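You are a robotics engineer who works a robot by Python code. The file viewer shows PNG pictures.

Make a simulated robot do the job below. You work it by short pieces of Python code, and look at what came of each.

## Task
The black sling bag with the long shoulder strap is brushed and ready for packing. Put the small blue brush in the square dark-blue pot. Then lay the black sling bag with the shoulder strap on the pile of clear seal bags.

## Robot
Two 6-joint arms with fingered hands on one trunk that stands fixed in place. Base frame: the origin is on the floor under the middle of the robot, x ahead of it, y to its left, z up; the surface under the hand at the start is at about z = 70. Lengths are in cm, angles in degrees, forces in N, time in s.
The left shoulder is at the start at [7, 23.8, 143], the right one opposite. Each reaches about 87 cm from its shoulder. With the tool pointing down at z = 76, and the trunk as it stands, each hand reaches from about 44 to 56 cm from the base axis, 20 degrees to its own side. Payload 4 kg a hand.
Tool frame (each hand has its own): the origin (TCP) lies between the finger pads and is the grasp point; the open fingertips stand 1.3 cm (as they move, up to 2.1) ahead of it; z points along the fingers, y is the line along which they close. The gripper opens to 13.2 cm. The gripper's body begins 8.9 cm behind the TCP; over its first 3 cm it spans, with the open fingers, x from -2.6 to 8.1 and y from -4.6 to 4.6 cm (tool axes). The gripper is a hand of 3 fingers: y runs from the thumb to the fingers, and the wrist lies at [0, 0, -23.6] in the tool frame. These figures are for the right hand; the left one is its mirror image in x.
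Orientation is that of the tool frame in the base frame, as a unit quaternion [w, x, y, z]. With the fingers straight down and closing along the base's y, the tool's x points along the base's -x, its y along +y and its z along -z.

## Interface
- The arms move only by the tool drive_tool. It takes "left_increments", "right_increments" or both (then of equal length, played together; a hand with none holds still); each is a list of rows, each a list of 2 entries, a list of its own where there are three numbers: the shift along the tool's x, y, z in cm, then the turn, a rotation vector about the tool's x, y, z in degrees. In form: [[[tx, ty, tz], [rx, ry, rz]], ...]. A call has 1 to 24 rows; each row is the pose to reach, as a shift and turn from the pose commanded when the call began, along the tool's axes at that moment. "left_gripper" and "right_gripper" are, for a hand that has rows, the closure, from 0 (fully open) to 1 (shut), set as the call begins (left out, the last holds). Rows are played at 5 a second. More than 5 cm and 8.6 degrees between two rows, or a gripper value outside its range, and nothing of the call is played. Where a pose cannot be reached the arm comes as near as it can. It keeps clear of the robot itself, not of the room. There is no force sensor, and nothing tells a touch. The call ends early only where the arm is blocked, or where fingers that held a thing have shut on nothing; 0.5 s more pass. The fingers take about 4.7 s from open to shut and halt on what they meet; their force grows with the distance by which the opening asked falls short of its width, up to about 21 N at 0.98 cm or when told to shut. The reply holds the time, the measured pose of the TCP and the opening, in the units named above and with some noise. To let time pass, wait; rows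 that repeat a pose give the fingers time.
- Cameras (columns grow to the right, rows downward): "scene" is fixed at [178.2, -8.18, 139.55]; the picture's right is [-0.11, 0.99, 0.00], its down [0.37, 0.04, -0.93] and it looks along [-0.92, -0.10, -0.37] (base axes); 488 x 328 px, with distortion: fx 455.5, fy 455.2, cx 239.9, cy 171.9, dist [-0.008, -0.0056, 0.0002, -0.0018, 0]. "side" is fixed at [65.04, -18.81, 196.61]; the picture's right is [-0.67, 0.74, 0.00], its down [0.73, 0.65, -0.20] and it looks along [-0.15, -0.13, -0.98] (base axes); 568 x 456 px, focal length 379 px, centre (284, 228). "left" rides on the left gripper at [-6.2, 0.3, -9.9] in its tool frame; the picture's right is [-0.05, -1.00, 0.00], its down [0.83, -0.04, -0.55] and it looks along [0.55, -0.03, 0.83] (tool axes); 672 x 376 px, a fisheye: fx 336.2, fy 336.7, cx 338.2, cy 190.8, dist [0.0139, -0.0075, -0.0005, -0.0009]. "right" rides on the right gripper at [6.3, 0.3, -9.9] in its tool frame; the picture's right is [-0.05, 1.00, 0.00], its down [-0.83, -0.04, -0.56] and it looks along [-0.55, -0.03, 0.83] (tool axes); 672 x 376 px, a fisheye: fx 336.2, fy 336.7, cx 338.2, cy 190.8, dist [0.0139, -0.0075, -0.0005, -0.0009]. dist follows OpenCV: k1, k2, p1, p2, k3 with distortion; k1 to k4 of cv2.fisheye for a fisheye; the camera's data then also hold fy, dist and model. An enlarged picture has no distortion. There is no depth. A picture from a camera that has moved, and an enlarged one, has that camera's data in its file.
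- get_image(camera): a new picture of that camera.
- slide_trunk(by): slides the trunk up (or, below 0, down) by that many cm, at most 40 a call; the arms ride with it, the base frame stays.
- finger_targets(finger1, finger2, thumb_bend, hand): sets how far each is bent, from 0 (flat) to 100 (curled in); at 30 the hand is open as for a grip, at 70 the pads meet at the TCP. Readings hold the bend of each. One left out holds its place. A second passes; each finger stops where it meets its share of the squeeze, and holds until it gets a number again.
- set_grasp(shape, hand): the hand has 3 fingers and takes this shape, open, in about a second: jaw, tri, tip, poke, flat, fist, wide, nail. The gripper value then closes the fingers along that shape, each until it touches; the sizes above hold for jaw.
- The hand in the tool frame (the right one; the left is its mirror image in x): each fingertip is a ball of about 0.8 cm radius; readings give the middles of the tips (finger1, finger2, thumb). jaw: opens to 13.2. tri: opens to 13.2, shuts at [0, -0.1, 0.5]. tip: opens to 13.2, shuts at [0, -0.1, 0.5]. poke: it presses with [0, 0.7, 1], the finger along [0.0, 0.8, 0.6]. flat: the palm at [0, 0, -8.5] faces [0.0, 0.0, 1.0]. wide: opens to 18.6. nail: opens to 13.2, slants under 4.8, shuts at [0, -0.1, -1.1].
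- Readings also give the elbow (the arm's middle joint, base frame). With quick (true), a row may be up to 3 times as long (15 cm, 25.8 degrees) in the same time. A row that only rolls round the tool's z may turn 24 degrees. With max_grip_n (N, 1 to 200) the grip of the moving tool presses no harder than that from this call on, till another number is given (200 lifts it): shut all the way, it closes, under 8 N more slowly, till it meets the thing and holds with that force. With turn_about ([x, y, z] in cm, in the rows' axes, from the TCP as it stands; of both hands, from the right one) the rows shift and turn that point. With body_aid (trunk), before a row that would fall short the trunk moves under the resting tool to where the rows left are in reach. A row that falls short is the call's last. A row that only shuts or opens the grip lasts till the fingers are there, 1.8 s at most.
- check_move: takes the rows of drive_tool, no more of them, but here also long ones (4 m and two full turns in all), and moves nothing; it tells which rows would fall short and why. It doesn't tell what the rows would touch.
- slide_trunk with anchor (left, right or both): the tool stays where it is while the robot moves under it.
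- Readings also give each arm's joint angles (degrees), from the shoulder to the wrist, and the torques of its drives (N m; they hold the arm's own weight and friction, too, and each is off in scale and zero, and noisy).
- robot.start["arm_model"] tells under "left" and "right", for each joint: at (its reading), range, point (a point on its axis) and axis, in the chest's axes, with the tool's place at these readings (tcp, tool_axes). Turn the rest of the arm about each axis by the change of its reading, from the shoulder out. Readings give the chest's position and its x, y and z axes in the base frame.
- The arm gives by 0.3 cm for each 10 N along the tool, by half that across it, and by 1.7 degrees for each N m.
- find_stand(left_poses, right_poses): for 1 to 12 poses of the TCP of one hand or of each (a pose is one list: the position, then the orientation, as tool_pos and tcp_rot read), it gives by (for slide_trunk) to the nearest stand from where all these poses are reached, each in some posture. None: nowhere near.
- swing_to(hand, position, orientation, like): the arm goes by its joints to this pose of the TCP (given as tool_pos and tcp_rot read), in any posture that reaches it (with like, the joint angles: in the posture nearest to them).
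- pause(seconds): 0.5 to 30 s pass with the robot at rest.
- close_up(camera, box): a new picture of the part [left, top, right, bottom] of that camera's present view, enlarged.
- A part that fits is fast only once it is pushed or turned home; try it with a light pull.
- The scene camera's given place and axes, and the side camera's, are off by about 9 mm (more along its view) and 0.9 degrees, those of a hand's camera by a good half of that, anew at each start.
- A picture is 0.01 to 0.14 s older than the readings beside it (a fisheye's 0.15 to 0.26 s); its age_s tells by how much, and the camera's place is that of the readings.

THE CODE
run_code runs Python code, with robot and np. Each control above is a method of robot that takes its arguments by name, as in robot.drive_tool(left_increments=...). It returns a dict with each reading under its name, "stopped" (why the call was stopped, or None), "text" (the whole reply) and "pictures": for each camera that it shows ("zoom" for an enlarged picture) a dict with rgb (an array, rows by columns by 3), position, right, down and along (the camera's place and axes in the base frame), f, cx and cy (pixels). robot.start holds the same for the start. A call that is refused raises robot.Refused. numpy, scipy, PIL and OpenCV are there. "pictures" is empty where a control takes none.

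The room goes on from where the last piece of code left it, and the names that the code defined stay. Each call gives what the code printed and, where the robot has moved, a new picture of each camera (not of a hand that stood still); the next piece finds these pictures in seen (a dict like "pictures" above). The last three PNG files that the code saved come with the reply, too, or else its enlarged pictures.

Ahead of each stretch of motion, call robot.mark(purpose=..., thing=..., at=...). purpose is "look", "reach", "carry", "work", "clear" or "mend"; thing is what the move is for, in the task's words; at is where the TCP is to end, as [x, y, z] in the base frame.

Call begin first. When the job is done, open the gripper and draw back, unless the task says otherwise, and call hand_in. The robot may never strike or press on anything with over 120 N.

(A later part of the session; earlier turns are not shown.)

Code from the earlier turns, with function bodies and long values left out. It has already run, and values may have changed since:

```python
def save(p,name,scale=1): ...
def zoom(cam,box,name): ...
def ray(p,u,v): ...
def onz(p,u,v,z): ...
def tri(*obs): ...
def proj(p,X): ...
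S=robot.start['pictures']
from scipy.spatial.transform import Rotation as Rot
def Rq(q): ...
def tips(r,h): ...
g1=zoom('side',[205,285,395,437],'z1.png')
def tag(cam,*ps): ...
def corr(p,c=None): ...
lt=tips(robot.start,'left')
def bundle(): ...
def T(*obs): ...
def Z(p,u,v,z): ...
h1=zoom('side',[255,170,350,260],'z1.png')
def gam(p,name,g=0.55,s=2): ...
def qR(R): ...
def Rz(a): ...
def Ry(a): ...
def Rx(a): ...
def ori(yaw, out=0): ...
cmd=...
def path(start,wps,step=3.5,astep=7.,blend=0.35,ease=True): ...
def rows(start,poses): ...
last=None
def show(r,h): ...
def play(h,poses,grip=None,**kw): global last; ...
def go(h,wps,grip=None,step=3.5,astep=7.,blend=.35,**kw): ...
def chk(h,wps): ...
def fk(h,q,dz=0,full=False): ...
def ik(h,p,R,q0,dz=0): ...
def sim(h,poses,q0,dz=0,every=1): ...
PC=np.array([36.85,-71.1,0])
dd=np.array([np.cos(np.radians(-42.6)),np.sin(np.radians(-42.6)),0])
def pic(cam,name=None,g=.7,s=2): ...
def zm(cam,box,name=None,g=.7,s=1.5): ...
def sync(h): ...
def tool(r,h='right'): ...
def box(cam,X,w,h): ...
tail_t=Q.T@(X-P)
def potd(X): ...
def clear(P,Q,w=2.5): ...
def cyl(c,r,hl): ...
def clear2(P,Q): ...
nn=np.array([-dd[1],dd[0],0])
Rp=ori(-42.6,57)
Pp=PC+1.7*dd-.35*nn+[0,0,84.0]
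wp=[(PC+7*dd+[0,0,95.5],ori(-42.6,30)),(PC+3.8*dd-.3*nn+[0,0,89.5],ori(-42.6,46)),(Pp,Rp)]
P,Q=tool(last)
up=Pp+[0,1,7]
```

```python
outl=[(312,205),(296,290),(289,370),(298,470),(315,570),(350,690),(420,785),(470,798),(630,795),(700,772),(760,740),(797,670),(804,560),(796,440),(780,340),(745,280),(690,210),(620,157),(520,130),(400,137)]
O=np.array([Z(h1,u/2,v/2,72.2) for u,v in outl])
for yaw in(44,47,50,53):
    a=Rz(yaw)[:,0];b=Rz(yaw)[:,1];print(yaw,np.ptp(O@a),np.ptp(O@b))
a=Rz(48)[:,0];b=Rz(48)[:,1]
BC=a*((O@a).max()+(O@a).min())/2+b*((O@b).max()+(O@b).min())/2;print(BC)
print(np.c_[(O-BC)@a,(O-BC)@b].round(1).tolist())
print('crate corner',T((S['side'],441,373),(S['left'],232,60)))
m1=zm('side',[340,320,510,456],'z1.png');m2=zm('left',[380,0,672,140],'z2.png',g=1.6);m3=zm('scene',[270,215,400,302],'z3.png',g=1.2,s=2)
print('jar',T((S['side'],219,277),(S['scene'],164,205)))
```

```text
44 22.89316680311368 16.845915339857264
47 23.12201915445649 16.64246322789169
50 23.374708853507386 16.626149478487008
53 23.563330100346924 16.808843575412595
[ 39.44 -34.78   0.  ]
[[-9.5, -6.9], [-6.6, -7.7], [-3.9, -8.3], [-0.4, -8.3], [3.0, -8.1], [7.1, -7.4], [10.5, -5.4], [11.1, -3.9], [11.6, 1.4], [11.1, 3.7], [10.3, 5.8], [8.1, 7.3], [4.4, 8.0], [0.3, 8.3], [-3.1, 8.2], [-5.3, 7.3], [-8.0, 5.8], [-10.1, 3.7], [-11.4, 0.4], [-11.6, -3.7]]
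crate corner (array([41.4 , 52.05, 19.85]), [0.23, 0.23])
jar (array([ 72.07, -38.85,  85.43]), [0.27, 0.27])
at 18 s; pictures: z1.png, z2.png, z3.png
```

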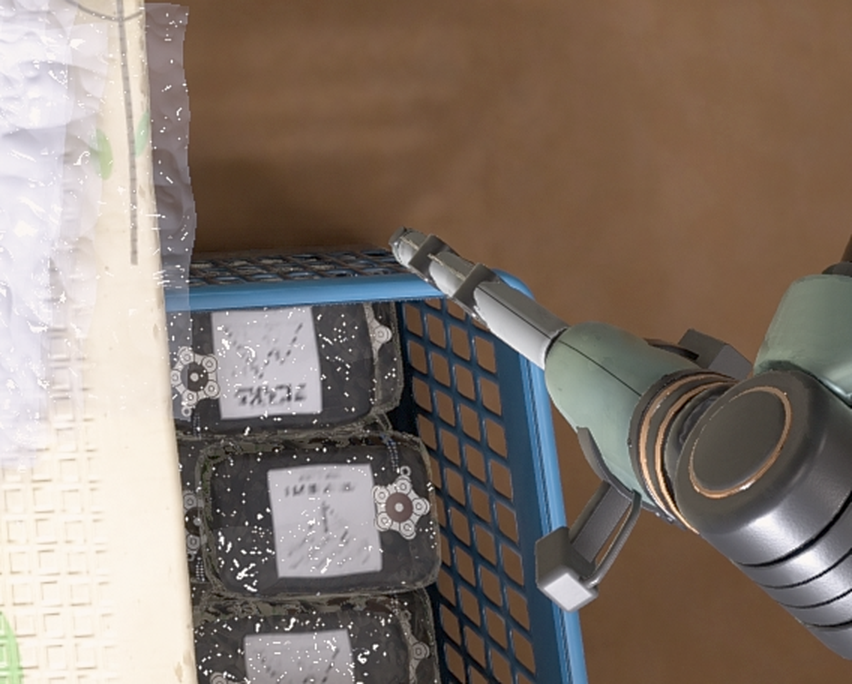

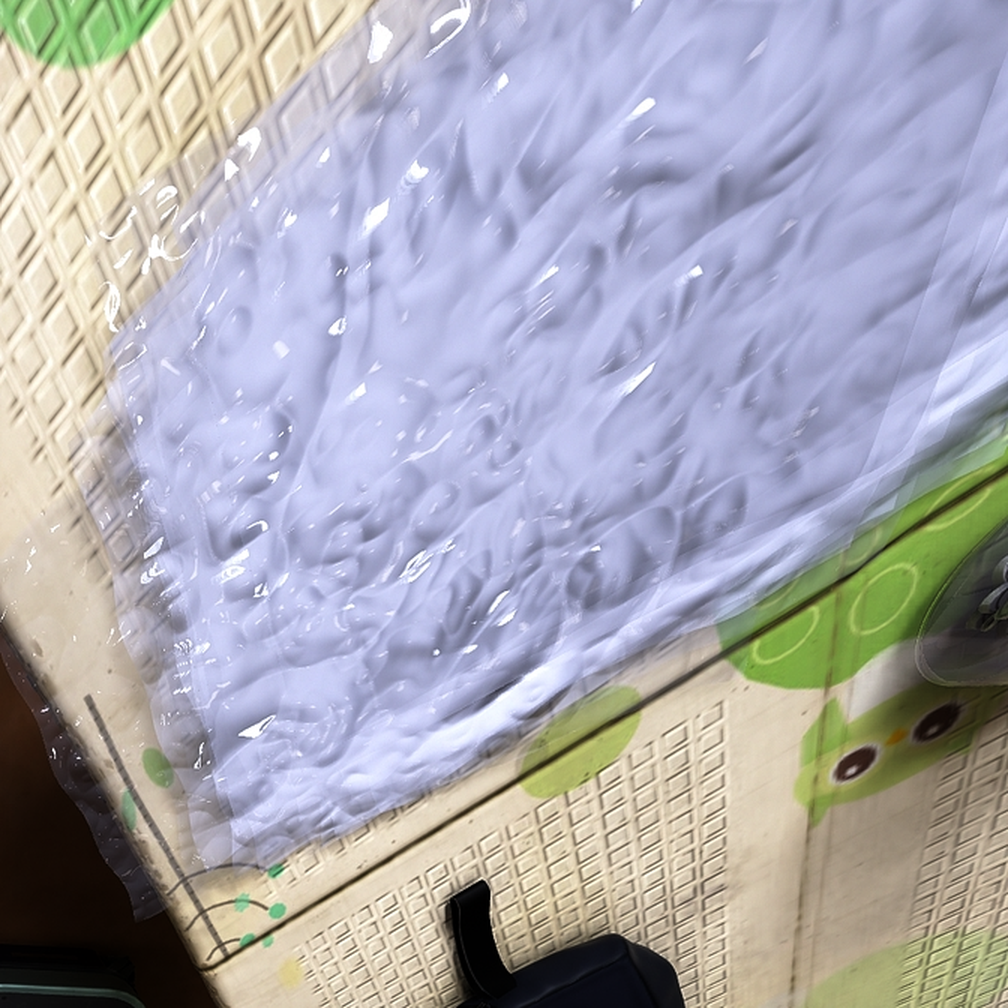

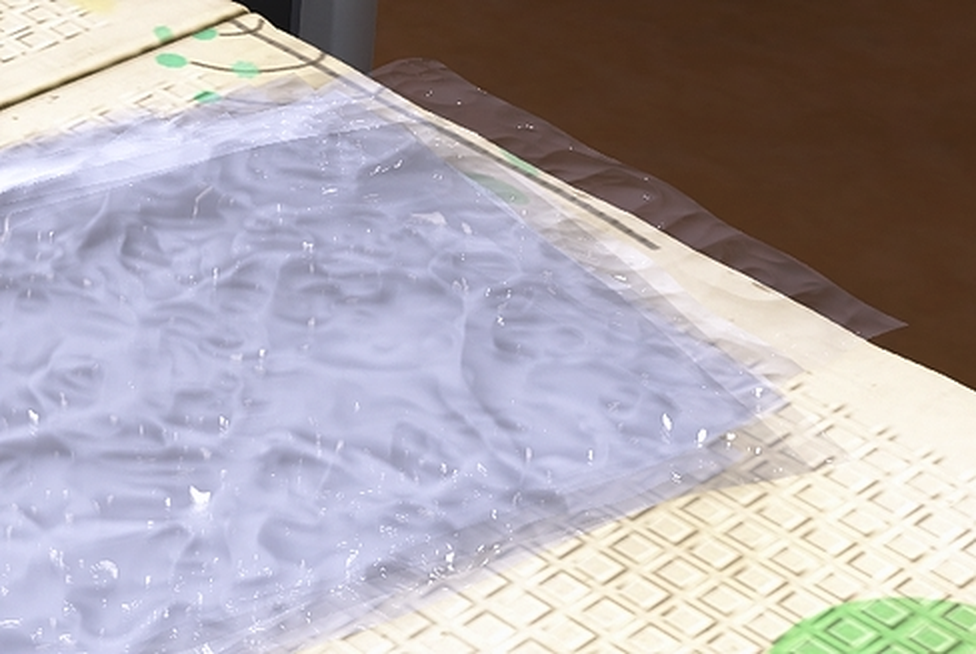

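```python
print('top sheet corner',T((m3,783/2,398/2),(m2,110/1.5,347/1.5)),T((m3,403/2,122/2),(m2,216/1.5,772/1.5)))
Rb=ori(48,26);Pb=BC+[0,0,71.3]-1.0*a
pre=Pb+[0,0,8]
wp=[([40,-52,88],ori(10,22)),(pre,Rb)]
sync('right')
ps=path(cmd['right'],wp,3.5,7.5)
qq=sim('right',ps,last['right_joint angles'],every=2)
qb=sim('right',path((pre,Rb),[(Pb,Rb)]),qq,every=5)
print('lift')
ql=sim('right',path((Pb,Rb),[(Pb+[0,0,10],Rb),([45,-25,105],ori(45,26)),([62,-8,120],ori(35,26)),([70,-2,120],ori(35,26))]),qb,every=3)
for dz in(-20,-25,-30,-35):
    print(dz,ik('right',np.array([73.5,-6.5,73.5]),ori(35,26),ql,dz))
```

```text
top sheet corner (array([76.27, 16.46, 71.9 ]), [0.23, 0.23]) (array([59.42,  5.01, 72.42]), [0.2, 0.2])
0 [ 38.  -70.4  91.1] [-30.  60.   0.  76.  17. -19. -25.] 0.0
2 [ 38.6 -65.1  90.2] [-32.  61.   0.  81.  38. -20. -54.] 0.0
4 [ 39.1 -59.8  89.3] [-30.  60.   0.  84.  55. -27. -81.] 0.0
6 [ 39.6 -54.5  88.2] [ -25.   56.    0.   86.   61.  -38. -100.] 0.0
8 [ 39.7 -48.8  86.2] [ -20.   48.    0.   86.   60.  -46. -117.] 0.0
10 [ 39.3 -43.   83.2] [ -17.   39.    0.   84.   59.  -50. -134.] 0.0
12 [ 38.9 -37.   80.1] [ -14.   30.    0.   80.   56.  -54. -152.] 0.0
13 [ 38.8 -35.5  79.3] [ -13.   28.    0.   79.   56.  -55. -156.] 0.0
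0 [ 38.8 -35.5  78. ] [ -11.   27.    0.   76.   56.  -54. -159.] 0.0
3 [ 38.8 -35.5  71.3] [  -3.   21.    0.   55.   57.  -47. -172.] 0.33
lift
0 [ 38.8 -35.5  73. ] [  -5.   23.    0.   60.   58.  -49. -170.] 0.0
3 [ 39.3 -34.7  83. ] [ -15.   31.    0.   88.   54.  -58. -148.] 0.0
6 [ 41.6 -30.7  92.1] [ -15.   34.    0.  106.   49.  -69. -131.] 0.0
9 [ 44.  -26.7 101.2] [  -8.   32.    0.  119.   46.  -84. -119.] 0.0
12 [ 48.6 -21.4 108.1] [   8.   14.    0.  120.   33. -105. -117.] 0.0
15 [ 54.7 -15.3 113.6] [  23.   -5.    0.  112.   12. -114. -121.] 0.0
18 [ 60.9  -9.2 118.8] [  37.  -16.    0.   98.   -1. -112. -119.] 0.0
21 [ 68.6  -3.  120. ] [  51.  -19.    0.   72.   -2. -100. -113.] 0.0
22 [ 70.  -2. 120.] [  54.  -19.    0.   66.   -2.  -97. -112.] 0.0
-20 (array([  57.97,  -10.19,    0.  ,   10.74,    8.65,  -44.07, -122.17]), np.float64(1.226147662078916))
-25 (array([  55.72,  -10.6 ,    0.  ,   24.51,    6.77,  -57.59, -119.9 ]), np.float64(4.716341771732309e-14))
-30 (array([  52.09,  -11.34,    0.  ,   40.35,    5.03,  -69.77, -118.22]), np.float64(3.033359163807166e-12))
-35 (array([  52.62,  -11.92,    0.  ,   48.36,    4.36,  -78.24, -116.98]), np.float64(7.531926336505837e-14))
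at 18 s; pictures: none, as the robot has not moved
```

```python
for yaw,out in[(46,26),(46,22),(47,20),(46,18)]:
    print(yaw,out,ik('right',BC+[0,0,71.0]-.5*a,ori(yaw,out),qq))
    for dz in(-28,-32,-36): print('  ',dz,ik('right',np.array([73.,-6.5,73.5]),ori(35,out),ql,dz))
print('overhang',Z(g1,514,108,70.5),Z(g1,520,300,70.5),lt)
Rb=ori(46.5,22);Pb=BC+[0,0,71.2]-.5*a;pre=Pb+[0,0,7]
wp=[([40,-52,88],ori(10,22)),(pre,Rb)]
chk('right',wp+[(Pb,Rb),(Pb+[0,0,10],Rb),([48,-25,103],ori(45,22)),([70,-4,120],ori(35,22))])
```

```text
46 26 (array([  -2.01,   20.56,    0.  ,   53.48,   57.88,  -45.66, -172.  ]), np.float64(0.04945467513279299))
   -28 (array([  50.73,  -11.27,    0.  ,   39.22,    5.05,  -67.34, -118.69]), np.float64(3.51568913445213e-11))
   -32 (array([  50.45,  -11.8 ,    0.  ,   46.91,    4.31,  -74.7 , -117.68]), np.float64(4.721509024343807e-14))
   -36 (array([  51.59,  -12.24,    0.  ,   52.04,    3.94,  -80.9 , -116.74]), np.float64(6.699011759567729e-12))
46 22 (array([  -1.67,   19.69,    0.  ,   55.46,   49.86,  -47.49, -165.55]), np.float64(2.7162430132985353e-10))
   -28 (array([  56.5 ,  -11.62,    0.  ,   29.64,    3.49,  -66.89, -117.2 ]), np.float64(4.2949330710935886e-12))
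   -32 (array([  55.1 ,  -12.15,    0.  ,   39.46,    2.7 ,  -75.31, -116.43]), np.float64(1.0253541390577628e-11))
   -36 (array([  55.84,  -12.57,    0.  ,   45.29,    2.38,  -81.84, -115.7 ]), np.float64(2.8771743276443615e-14))
47 20 (array([  -1.14,   19.24,    0.  ,   55.94,   46.21,  -48.94, -163.77]), np.float64(1.1407955981595073e-11))
   -28 (array([  61.03,  -11.74,    0.  ,   21.55,    3.14,  -64.99, -116.48]), np.float64(5.2308508691005794e-11))
   -32 (array([  57.95,  -12.29,    0.  ,   34.62,    2.08,  -75.04, -115.79]), np.float64(7.25789458899268e-14))
   -36 (array([  58.29,  -12.71,    0.  ,   41.18,    1.75,  -81.91, -115.17]), np.float64(1.4206058205613025e-12))
46 18 (array([  -1.03,   18.64,    0.  ,   56.94,   42.21,  -49.83, -159.81]), np.float64(4.30028337989372e-12))
   -28 (array([  66.82,  -11.89,    0.  ,   10.74,    3.15,  -61.16, -115.82]), np.float64(0.2297128154078816))
   -32 (array([  61.53,  -12.41,    0.  ,   28.31,    1.66,  -74.01, -115.13]), np.float64(5.271433111400775e-11))
   -36 (array([  61.12,  -12.83,    0.  ,   36.29,    1.25,  -81.58, -114.61]), np.float64(3.481213548696585e-14))
overhang [49.06  6.73 70.5 ] [63.88 19.54 70.5 ] [array([55.59, 31.22, 99.57]), array([53.19, 31.25, 99.57]), array([54.52, 16.29, 99.75])]
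every row is in reach
right fingertips at the last pose, as now bent (base frame): [[67.5, -1.6, 119.0], [69.4, -0.3, 119.8], [72.3, -6.5, 119.5]]
at 18 s; pictures: scene, side
```

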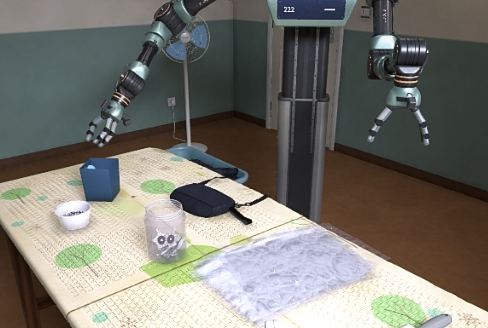

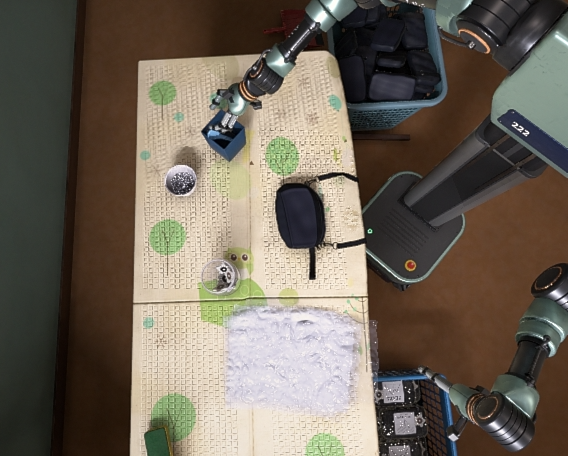

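```python
robot.mark(purpose='reach',thing='black sling bag',at=Pb.tolist())
r=go('right',wp,grip=0.0,step=3.5,astep=7.5,max_grip_n=200)
r=robot.set_grasp(shape='wide',hand='right');last=r;show(r,'right')
for t in tips(last,'right'): print(t,(t-BC)@a,(t-BC)@b)
d1=zm('scene',[150,140,280,230],'z1.png',s=2);d2=zm('side',[240,165,365,265],'z2.png',s=2);d3=pic('right','z3.png',.6,1.5)
```

```text
t 21.8 stopped None pos [39.24, -34.91, 78.27] rot [0.176, -0.387, 0.902, 0.076] w 13.04 bend [30.0, 30.0, 31.0] tips [[1.25, 7.38, 0.51], [-1.21, 7.38, 0.5], [0.03, -7.56, 0.42]] q [-10.7, 25.3, 0.0, 78.9, 47.2, -56.8, -150.8] tau [5.36, 6.21, 0.37, 4.82, 0.36, 0.16, 0.0] chest [0.28, 0.06, 143.01]
t 22.7 stopped None pos [39.25, -34.9, 78.27] rot [0.176, -0.387, 0.902, 0.076] w 18.5 bend [3.0, 3.0, 0.0] tips [[1.21, 10.1, -1.19], [-1.15, 10.17, -1.26], [-0.01, -10.16, -1.54]] q [-10.7, 25.2, 0.0, 78.9, 47.1, -56.8, -150.8] tau [3.87, 6.19, 0.32, 4.65, 0.3, 0.09, 0.03] chest [0.28, 0.06, 143.01]
[ 30.85 -29.08  78.93] -1.5157199714432168 10.199571896755911
[ 32.29 -27.47  79.88] 0.6455732223690955 10.210389699084915
[ 46.22 -42.31  79.69] -1.0644161831656378 -10.080684874438118
at 23 s; pictures: scene, right, side, z1.png, z2.png, z3.png
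```

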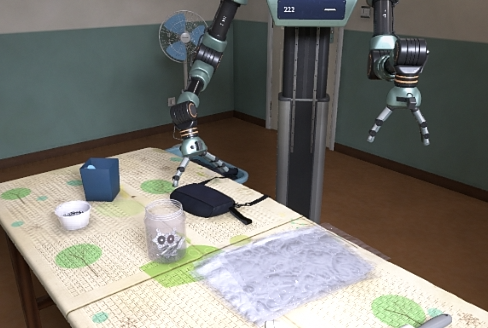

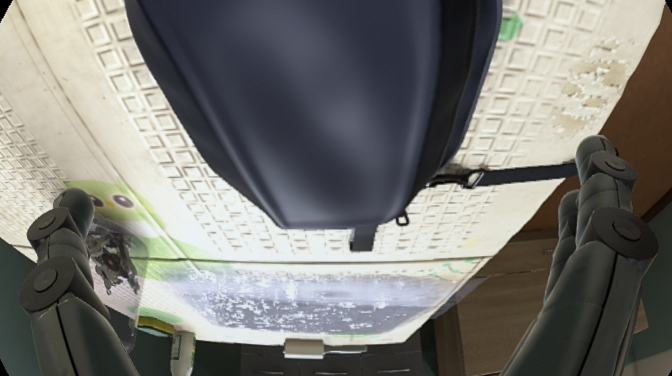

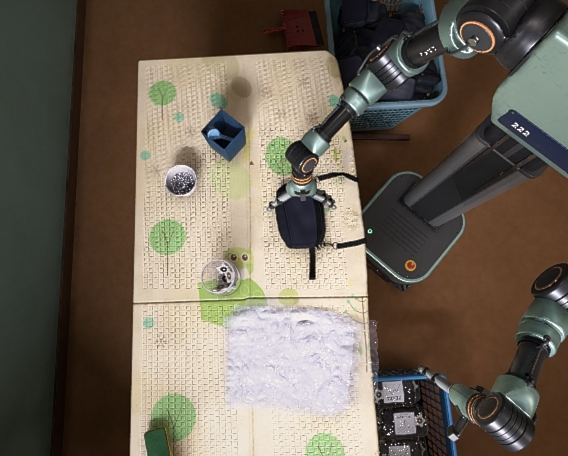

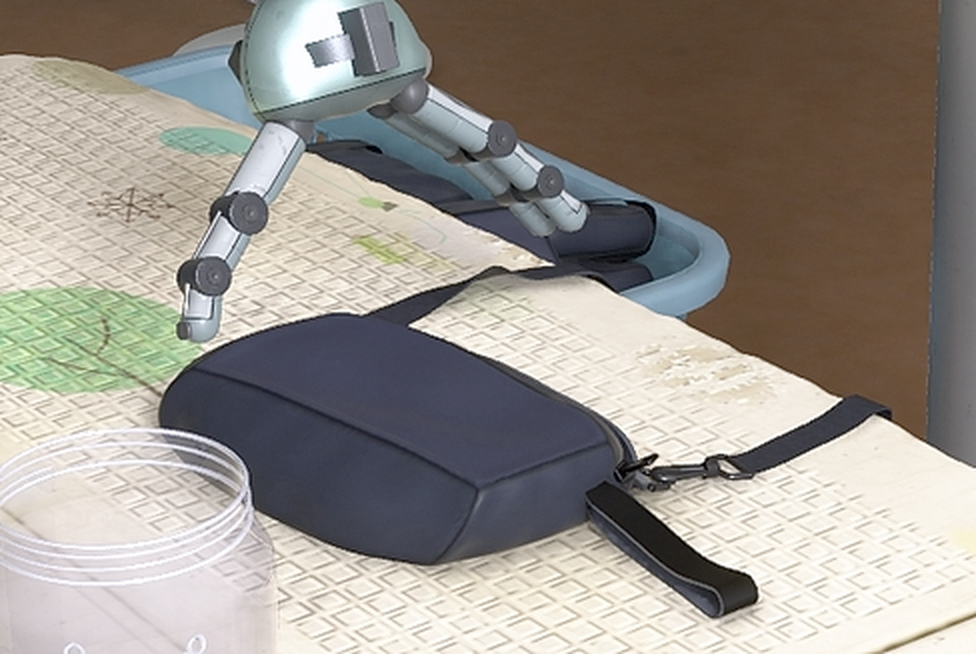

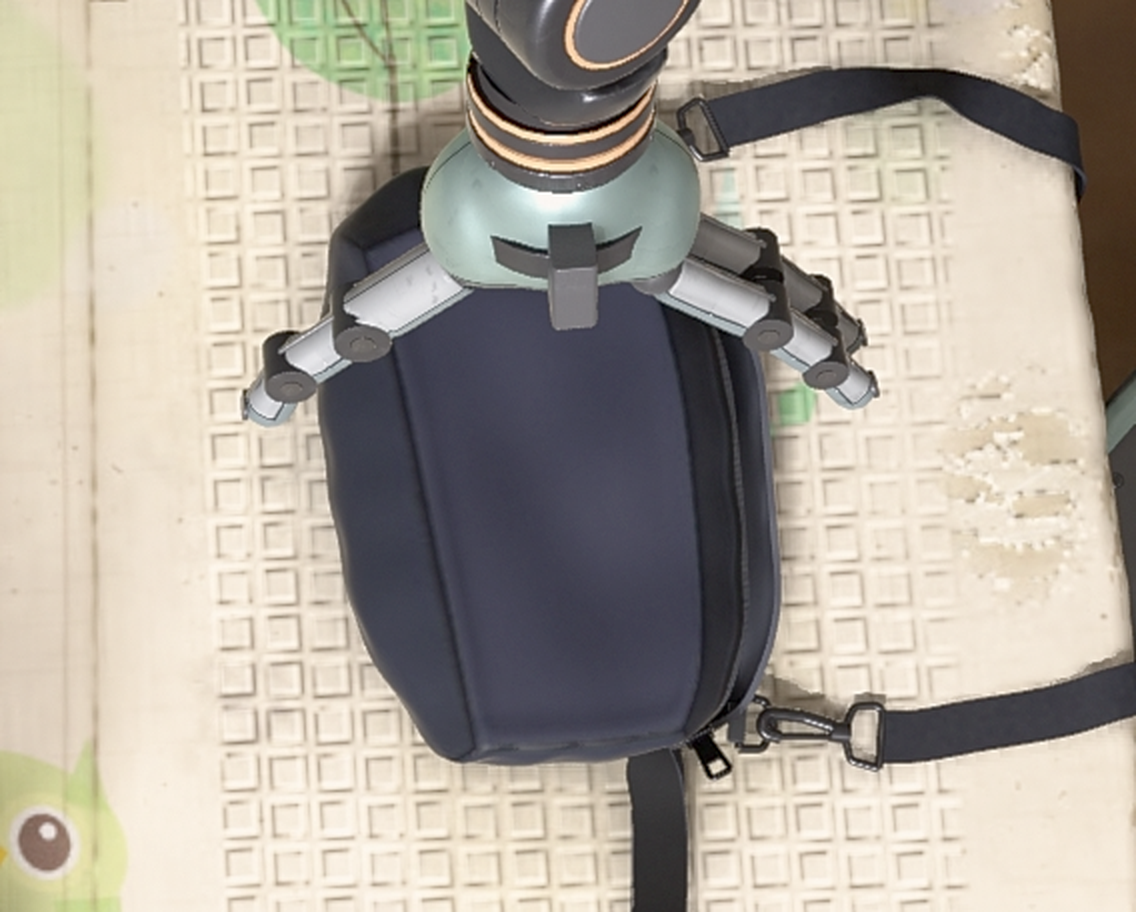

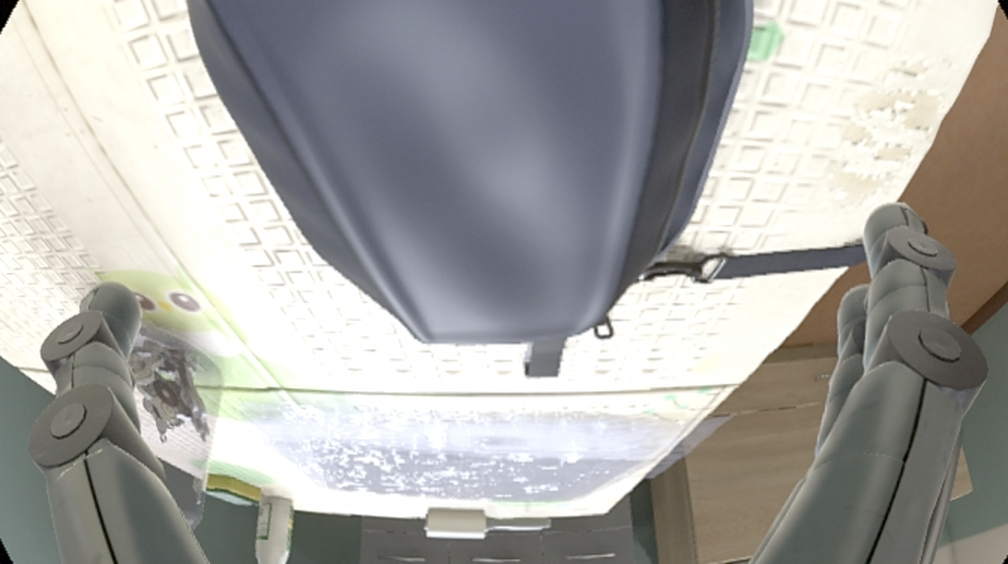

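```python
sync('right')
Rb2=Rot.from_rotvec(np.radians(1.5)*a).as_matrix()@Rb
Pb=BC+[0,0,71.35]-.2*a
r=go('right',[(Pb,Rb2)],step=2.5)
r=play('right',[cmd['right']],grip=0.22)
for t in tips(last,'right'): print(t,(t-BC)@a,(t-BC)@b)
d1=zm('scene',[150,150,270,230],'z1.png',s=2);d2=zm('side',[240,165,365,265],'z2.png',s=2);d3=zm('left',[590,110,672,240],'z3.png',.6,1.5)
```

```text
t 23.9 stopped None pos [39.15, -35.14, 71.21] rot [0.17, -0.386, 0.903, 0.086] w 18.53 bend [2.0, 3.0, 0.0] tips [[1.23, 10.32, -1.28], [-1.15, 10.17, -1.26], [-0.01, -10.16, -1.54]] q [-1.4, 20.2, 0.0, 56.0, 50.3, -49.6, -165.3] tau [5.52, 6.36, 0.08, 4.51, 0.24, 0.04, 0.02] chest [0.33, 0.07, 143.01]
t 25.4 stopped None pos [39.26, -35.03, 71.53] rot [0.172, -0.386, 0.903, 0.081] w 13.12 bend [31.0, 32.0, 30.0] tips [[1.17, 7.26, 0.4], [-1.19, 6.99, 0.47], [-0.05, -7.1, 0.5]] q [-1.7, 20.2, 0.0, 56.8, 49.9, -49.4, -164.8] tau [2.77, 4.23, 0.33, 2.16, 0.1, -0.45, 0.06] chest [0.17, -0.08, 143.1]
[ 33.35 -30.7   70.82] -1.0480524209172037 7.260093517836466
[ 35.08 -29.29  71.63] 1.1592725091550358 6.918879377185887
[ 44.56 -39.75  70.99] -0.2703779455811714 -7.130001898614551
at 26 s; pictures: scene, right, side, z1.png, z2.png, z3.png
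```

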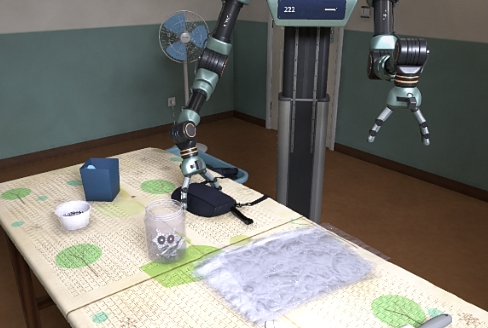

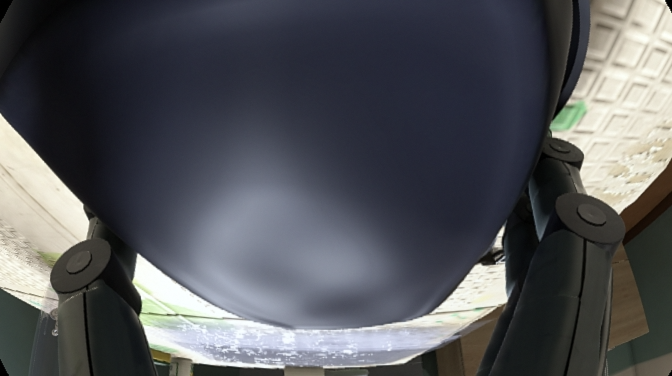

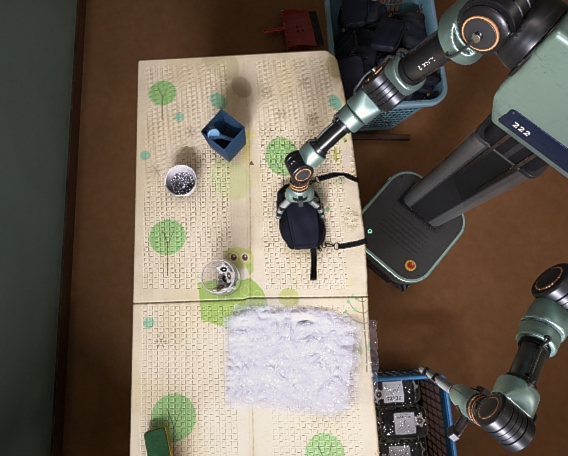

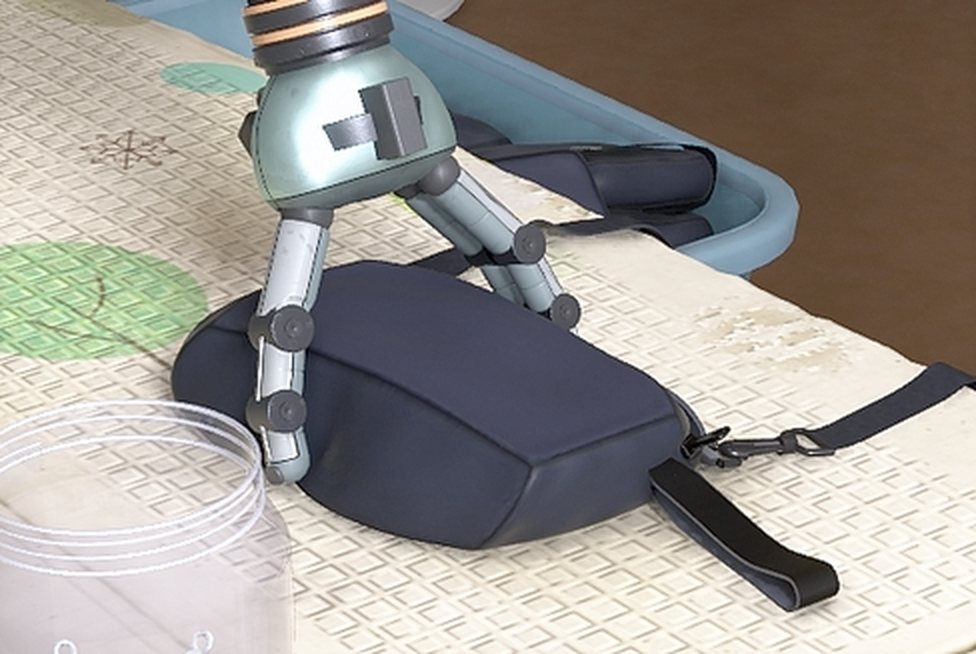

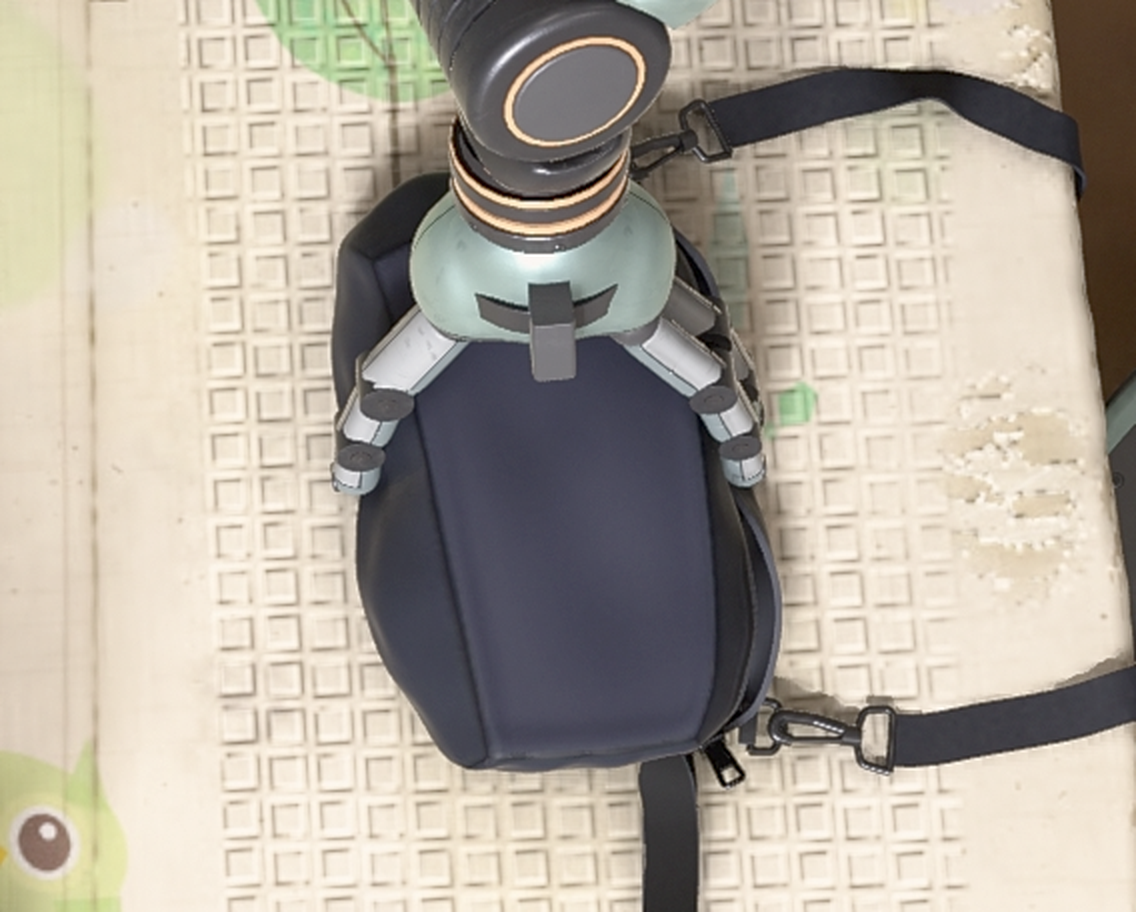

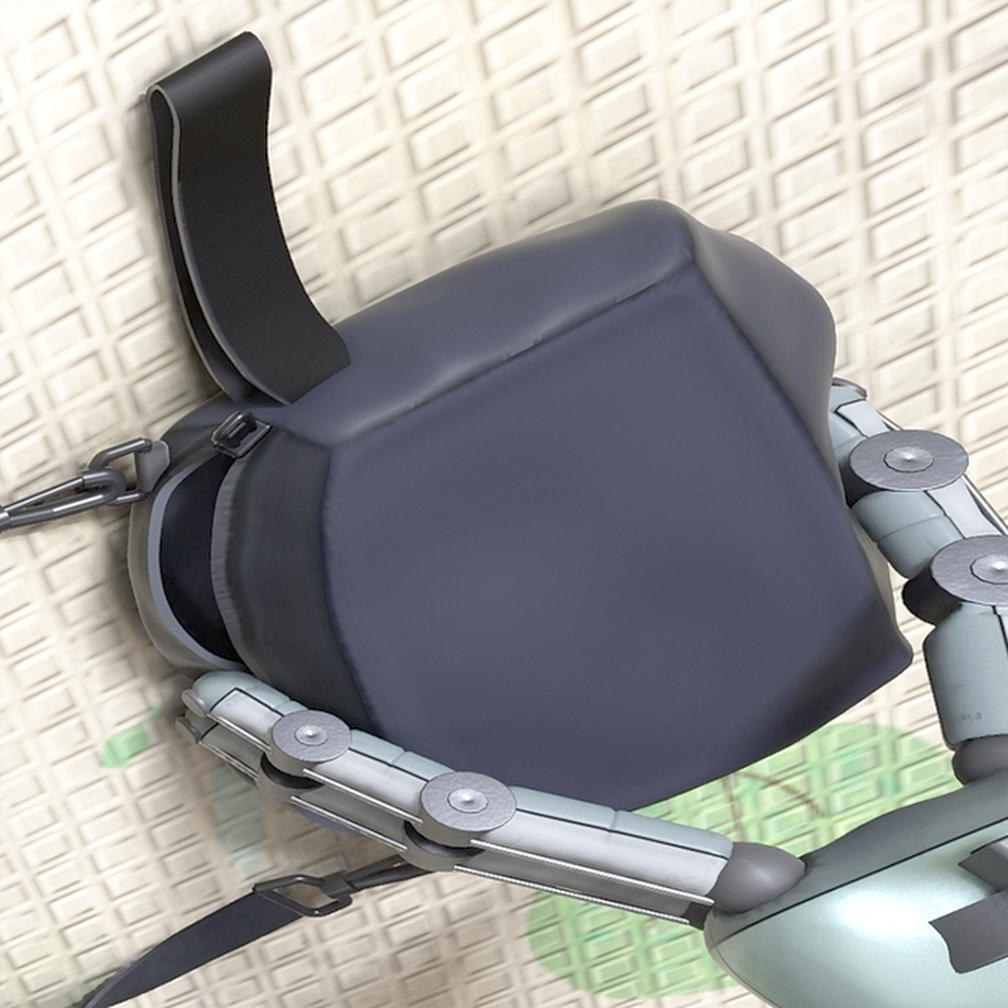

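```python
r=play('right',[(Pb+[0,0,.65*min(1,(i+1)/3)+.02*i],Rb2) for i in range(6)],grip=0.52)
for t in tips(last,'right'): print(t,(t-BC)@a,(t-BC)@b)
d1=zm('scene',[150,150,270,230],'z1.png',s=2);d2=zm('side',[240,165,365,265],'z2.png',s=2);d3=zm('left',[590,110,672,240],'z3.png',.6,1.5)
```

```text
t 28.0 stopped None pos [39.17, -35.01, 71.9] rot [0.169, -0.385, 0.903, 0.088] w 5.18 bend [53.0, 53.0, 55.0] tips [[1.25, 3.58, 0.5], [-1.16, 3.56, 0.56], [-0.05, -3.14, 0.28]] q [-2.2, 20.6, 0.0, 58.3, 49.8, -50.7, -163.6] tau [6.15, 6.26, 0.74, 4.27, 0.36, 0.17, -0.04] chest [0.33, -0.11, 142.97]
[ 35.88 -33.23  71.07] -1.233930990007954 3.676834790913867
[ 37.47 -31.63  71.92] 1.0224553105513259 3.5735272849489106
[ 41.55 -37.06  71.57] -0.28642041791273914 -3.08730714952563
at 28 s; pictures: scene, right, side, z1.png, z2.png, z3.png
```

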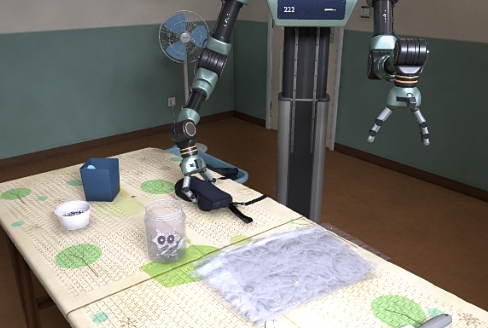

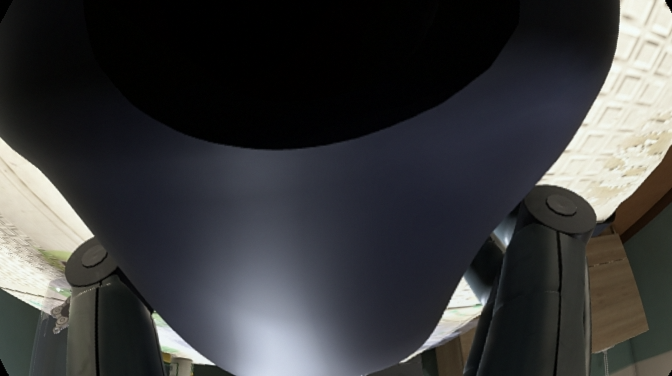

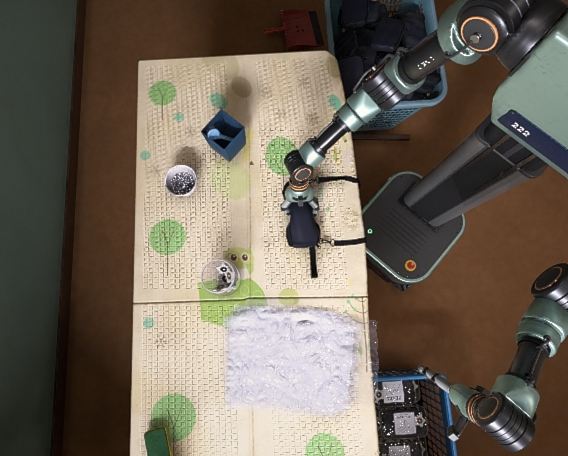

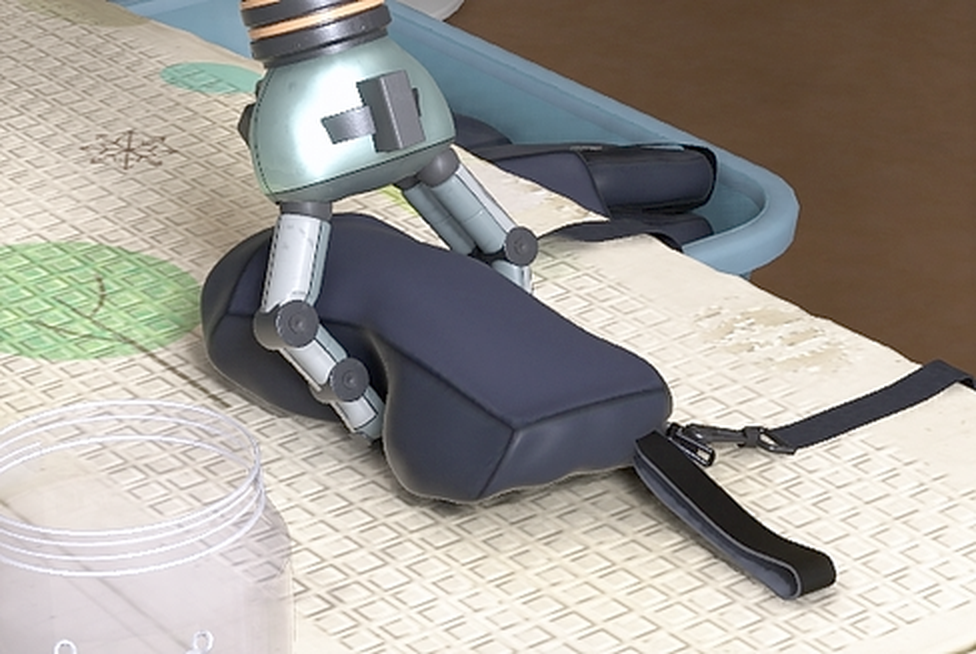

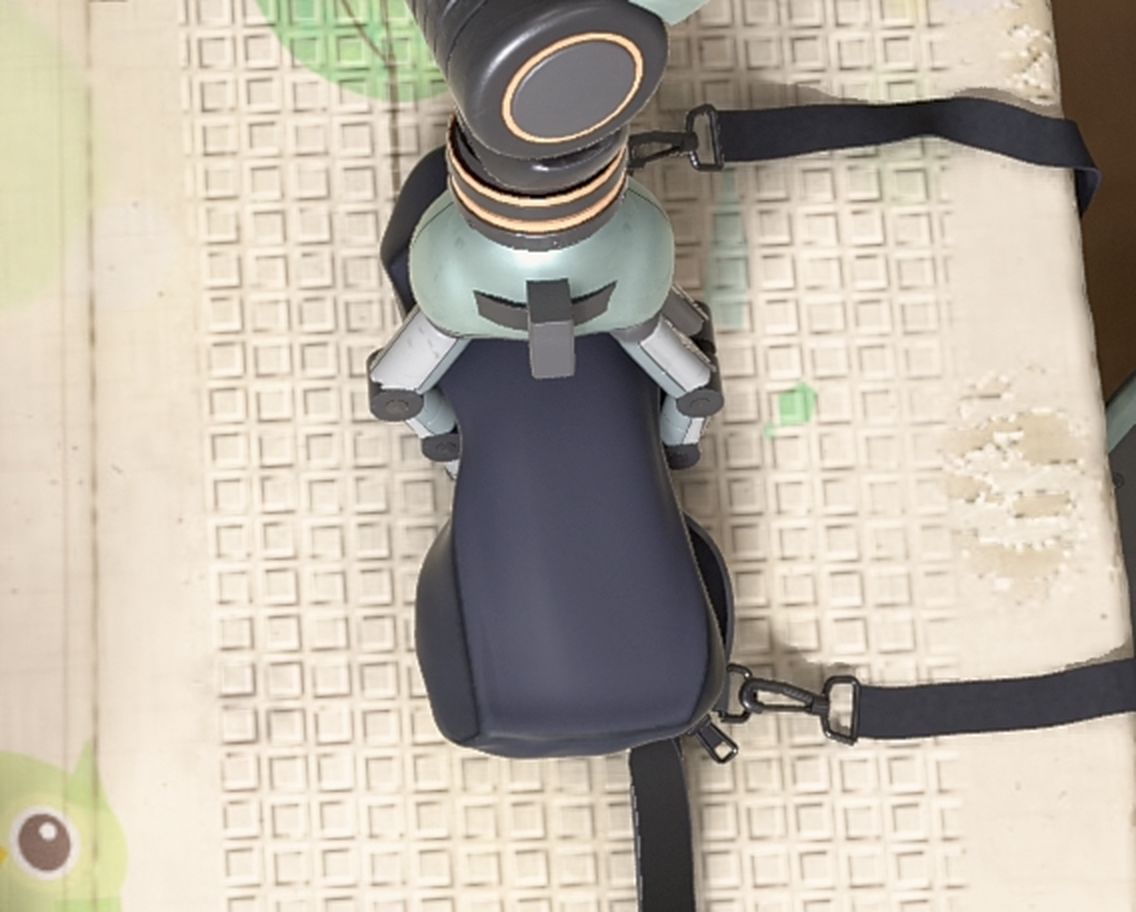

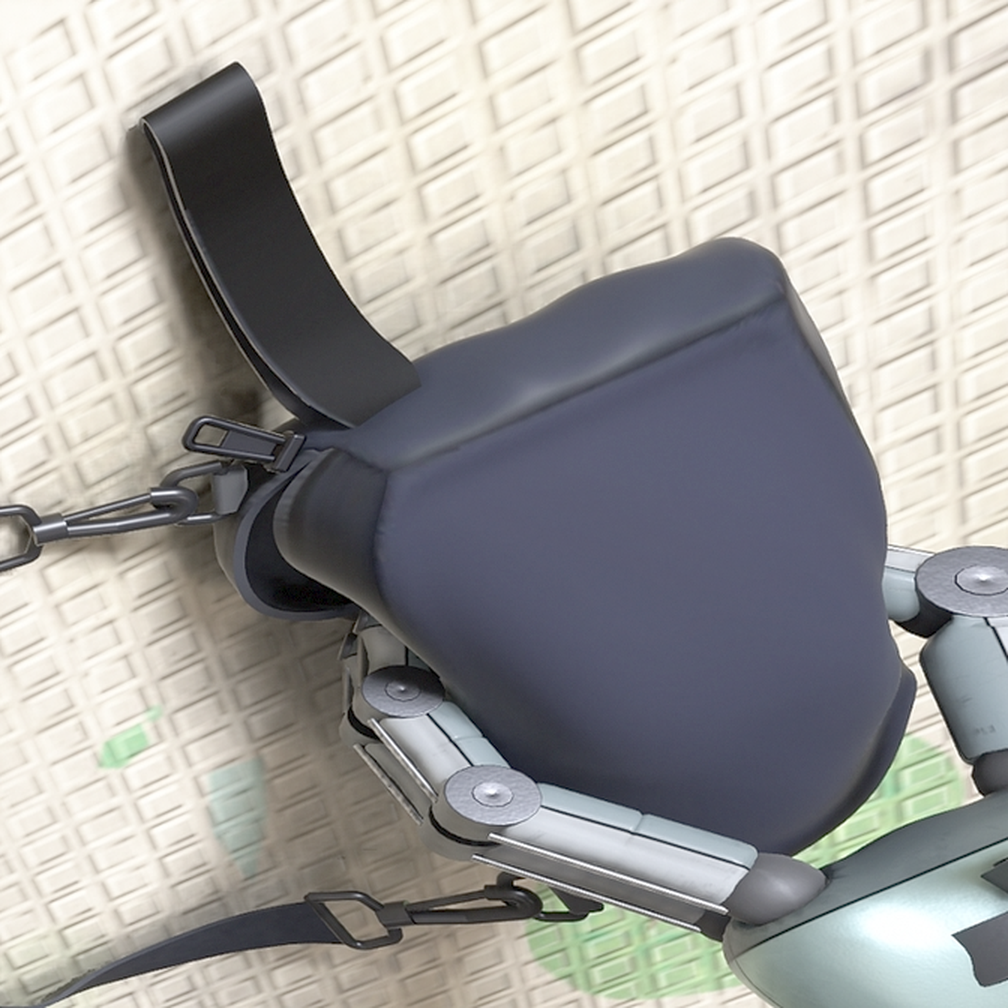

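```python
robot.mark(purpose='carry',thing='black sling bag',at=[73,-7,74.3])
sync('right')
r=go('right',[(Pb+[0,0,9],Rb2),([43,-28,99],ori(45,22))],step=3)
d1=zm('scene',[130,80,330,260],'z1.png',s=2);d2=zm('side',[235,165,385,285],'z2.png',s=2);d3=zm('left',[480,110,672,330],'z3.png',.7,1.5)
```

```text
t 31.1 stopped None pos [43.11, -27.84, 99.23] rot [0.175, -0.375, 0.908, 0.073] w 4.81 bend [54.0, 55.0, 56.0] tips [[1.17, 3.36, 0.51], [-1.13, 3.15, 0.62], [-0.04, -3.36, 0.47]] q [-8.1, 30.9, 0.0, 117.2, 42.9, -86.2, -119.8] tau [5.69, 5.81, 0.52, 5.11, 0.32, 0.33, -0.05] chest [0.35, -0.08, 142.97]
at 32 s; pictures: scene, right, side, z1.png, z2.png, z3.png
```

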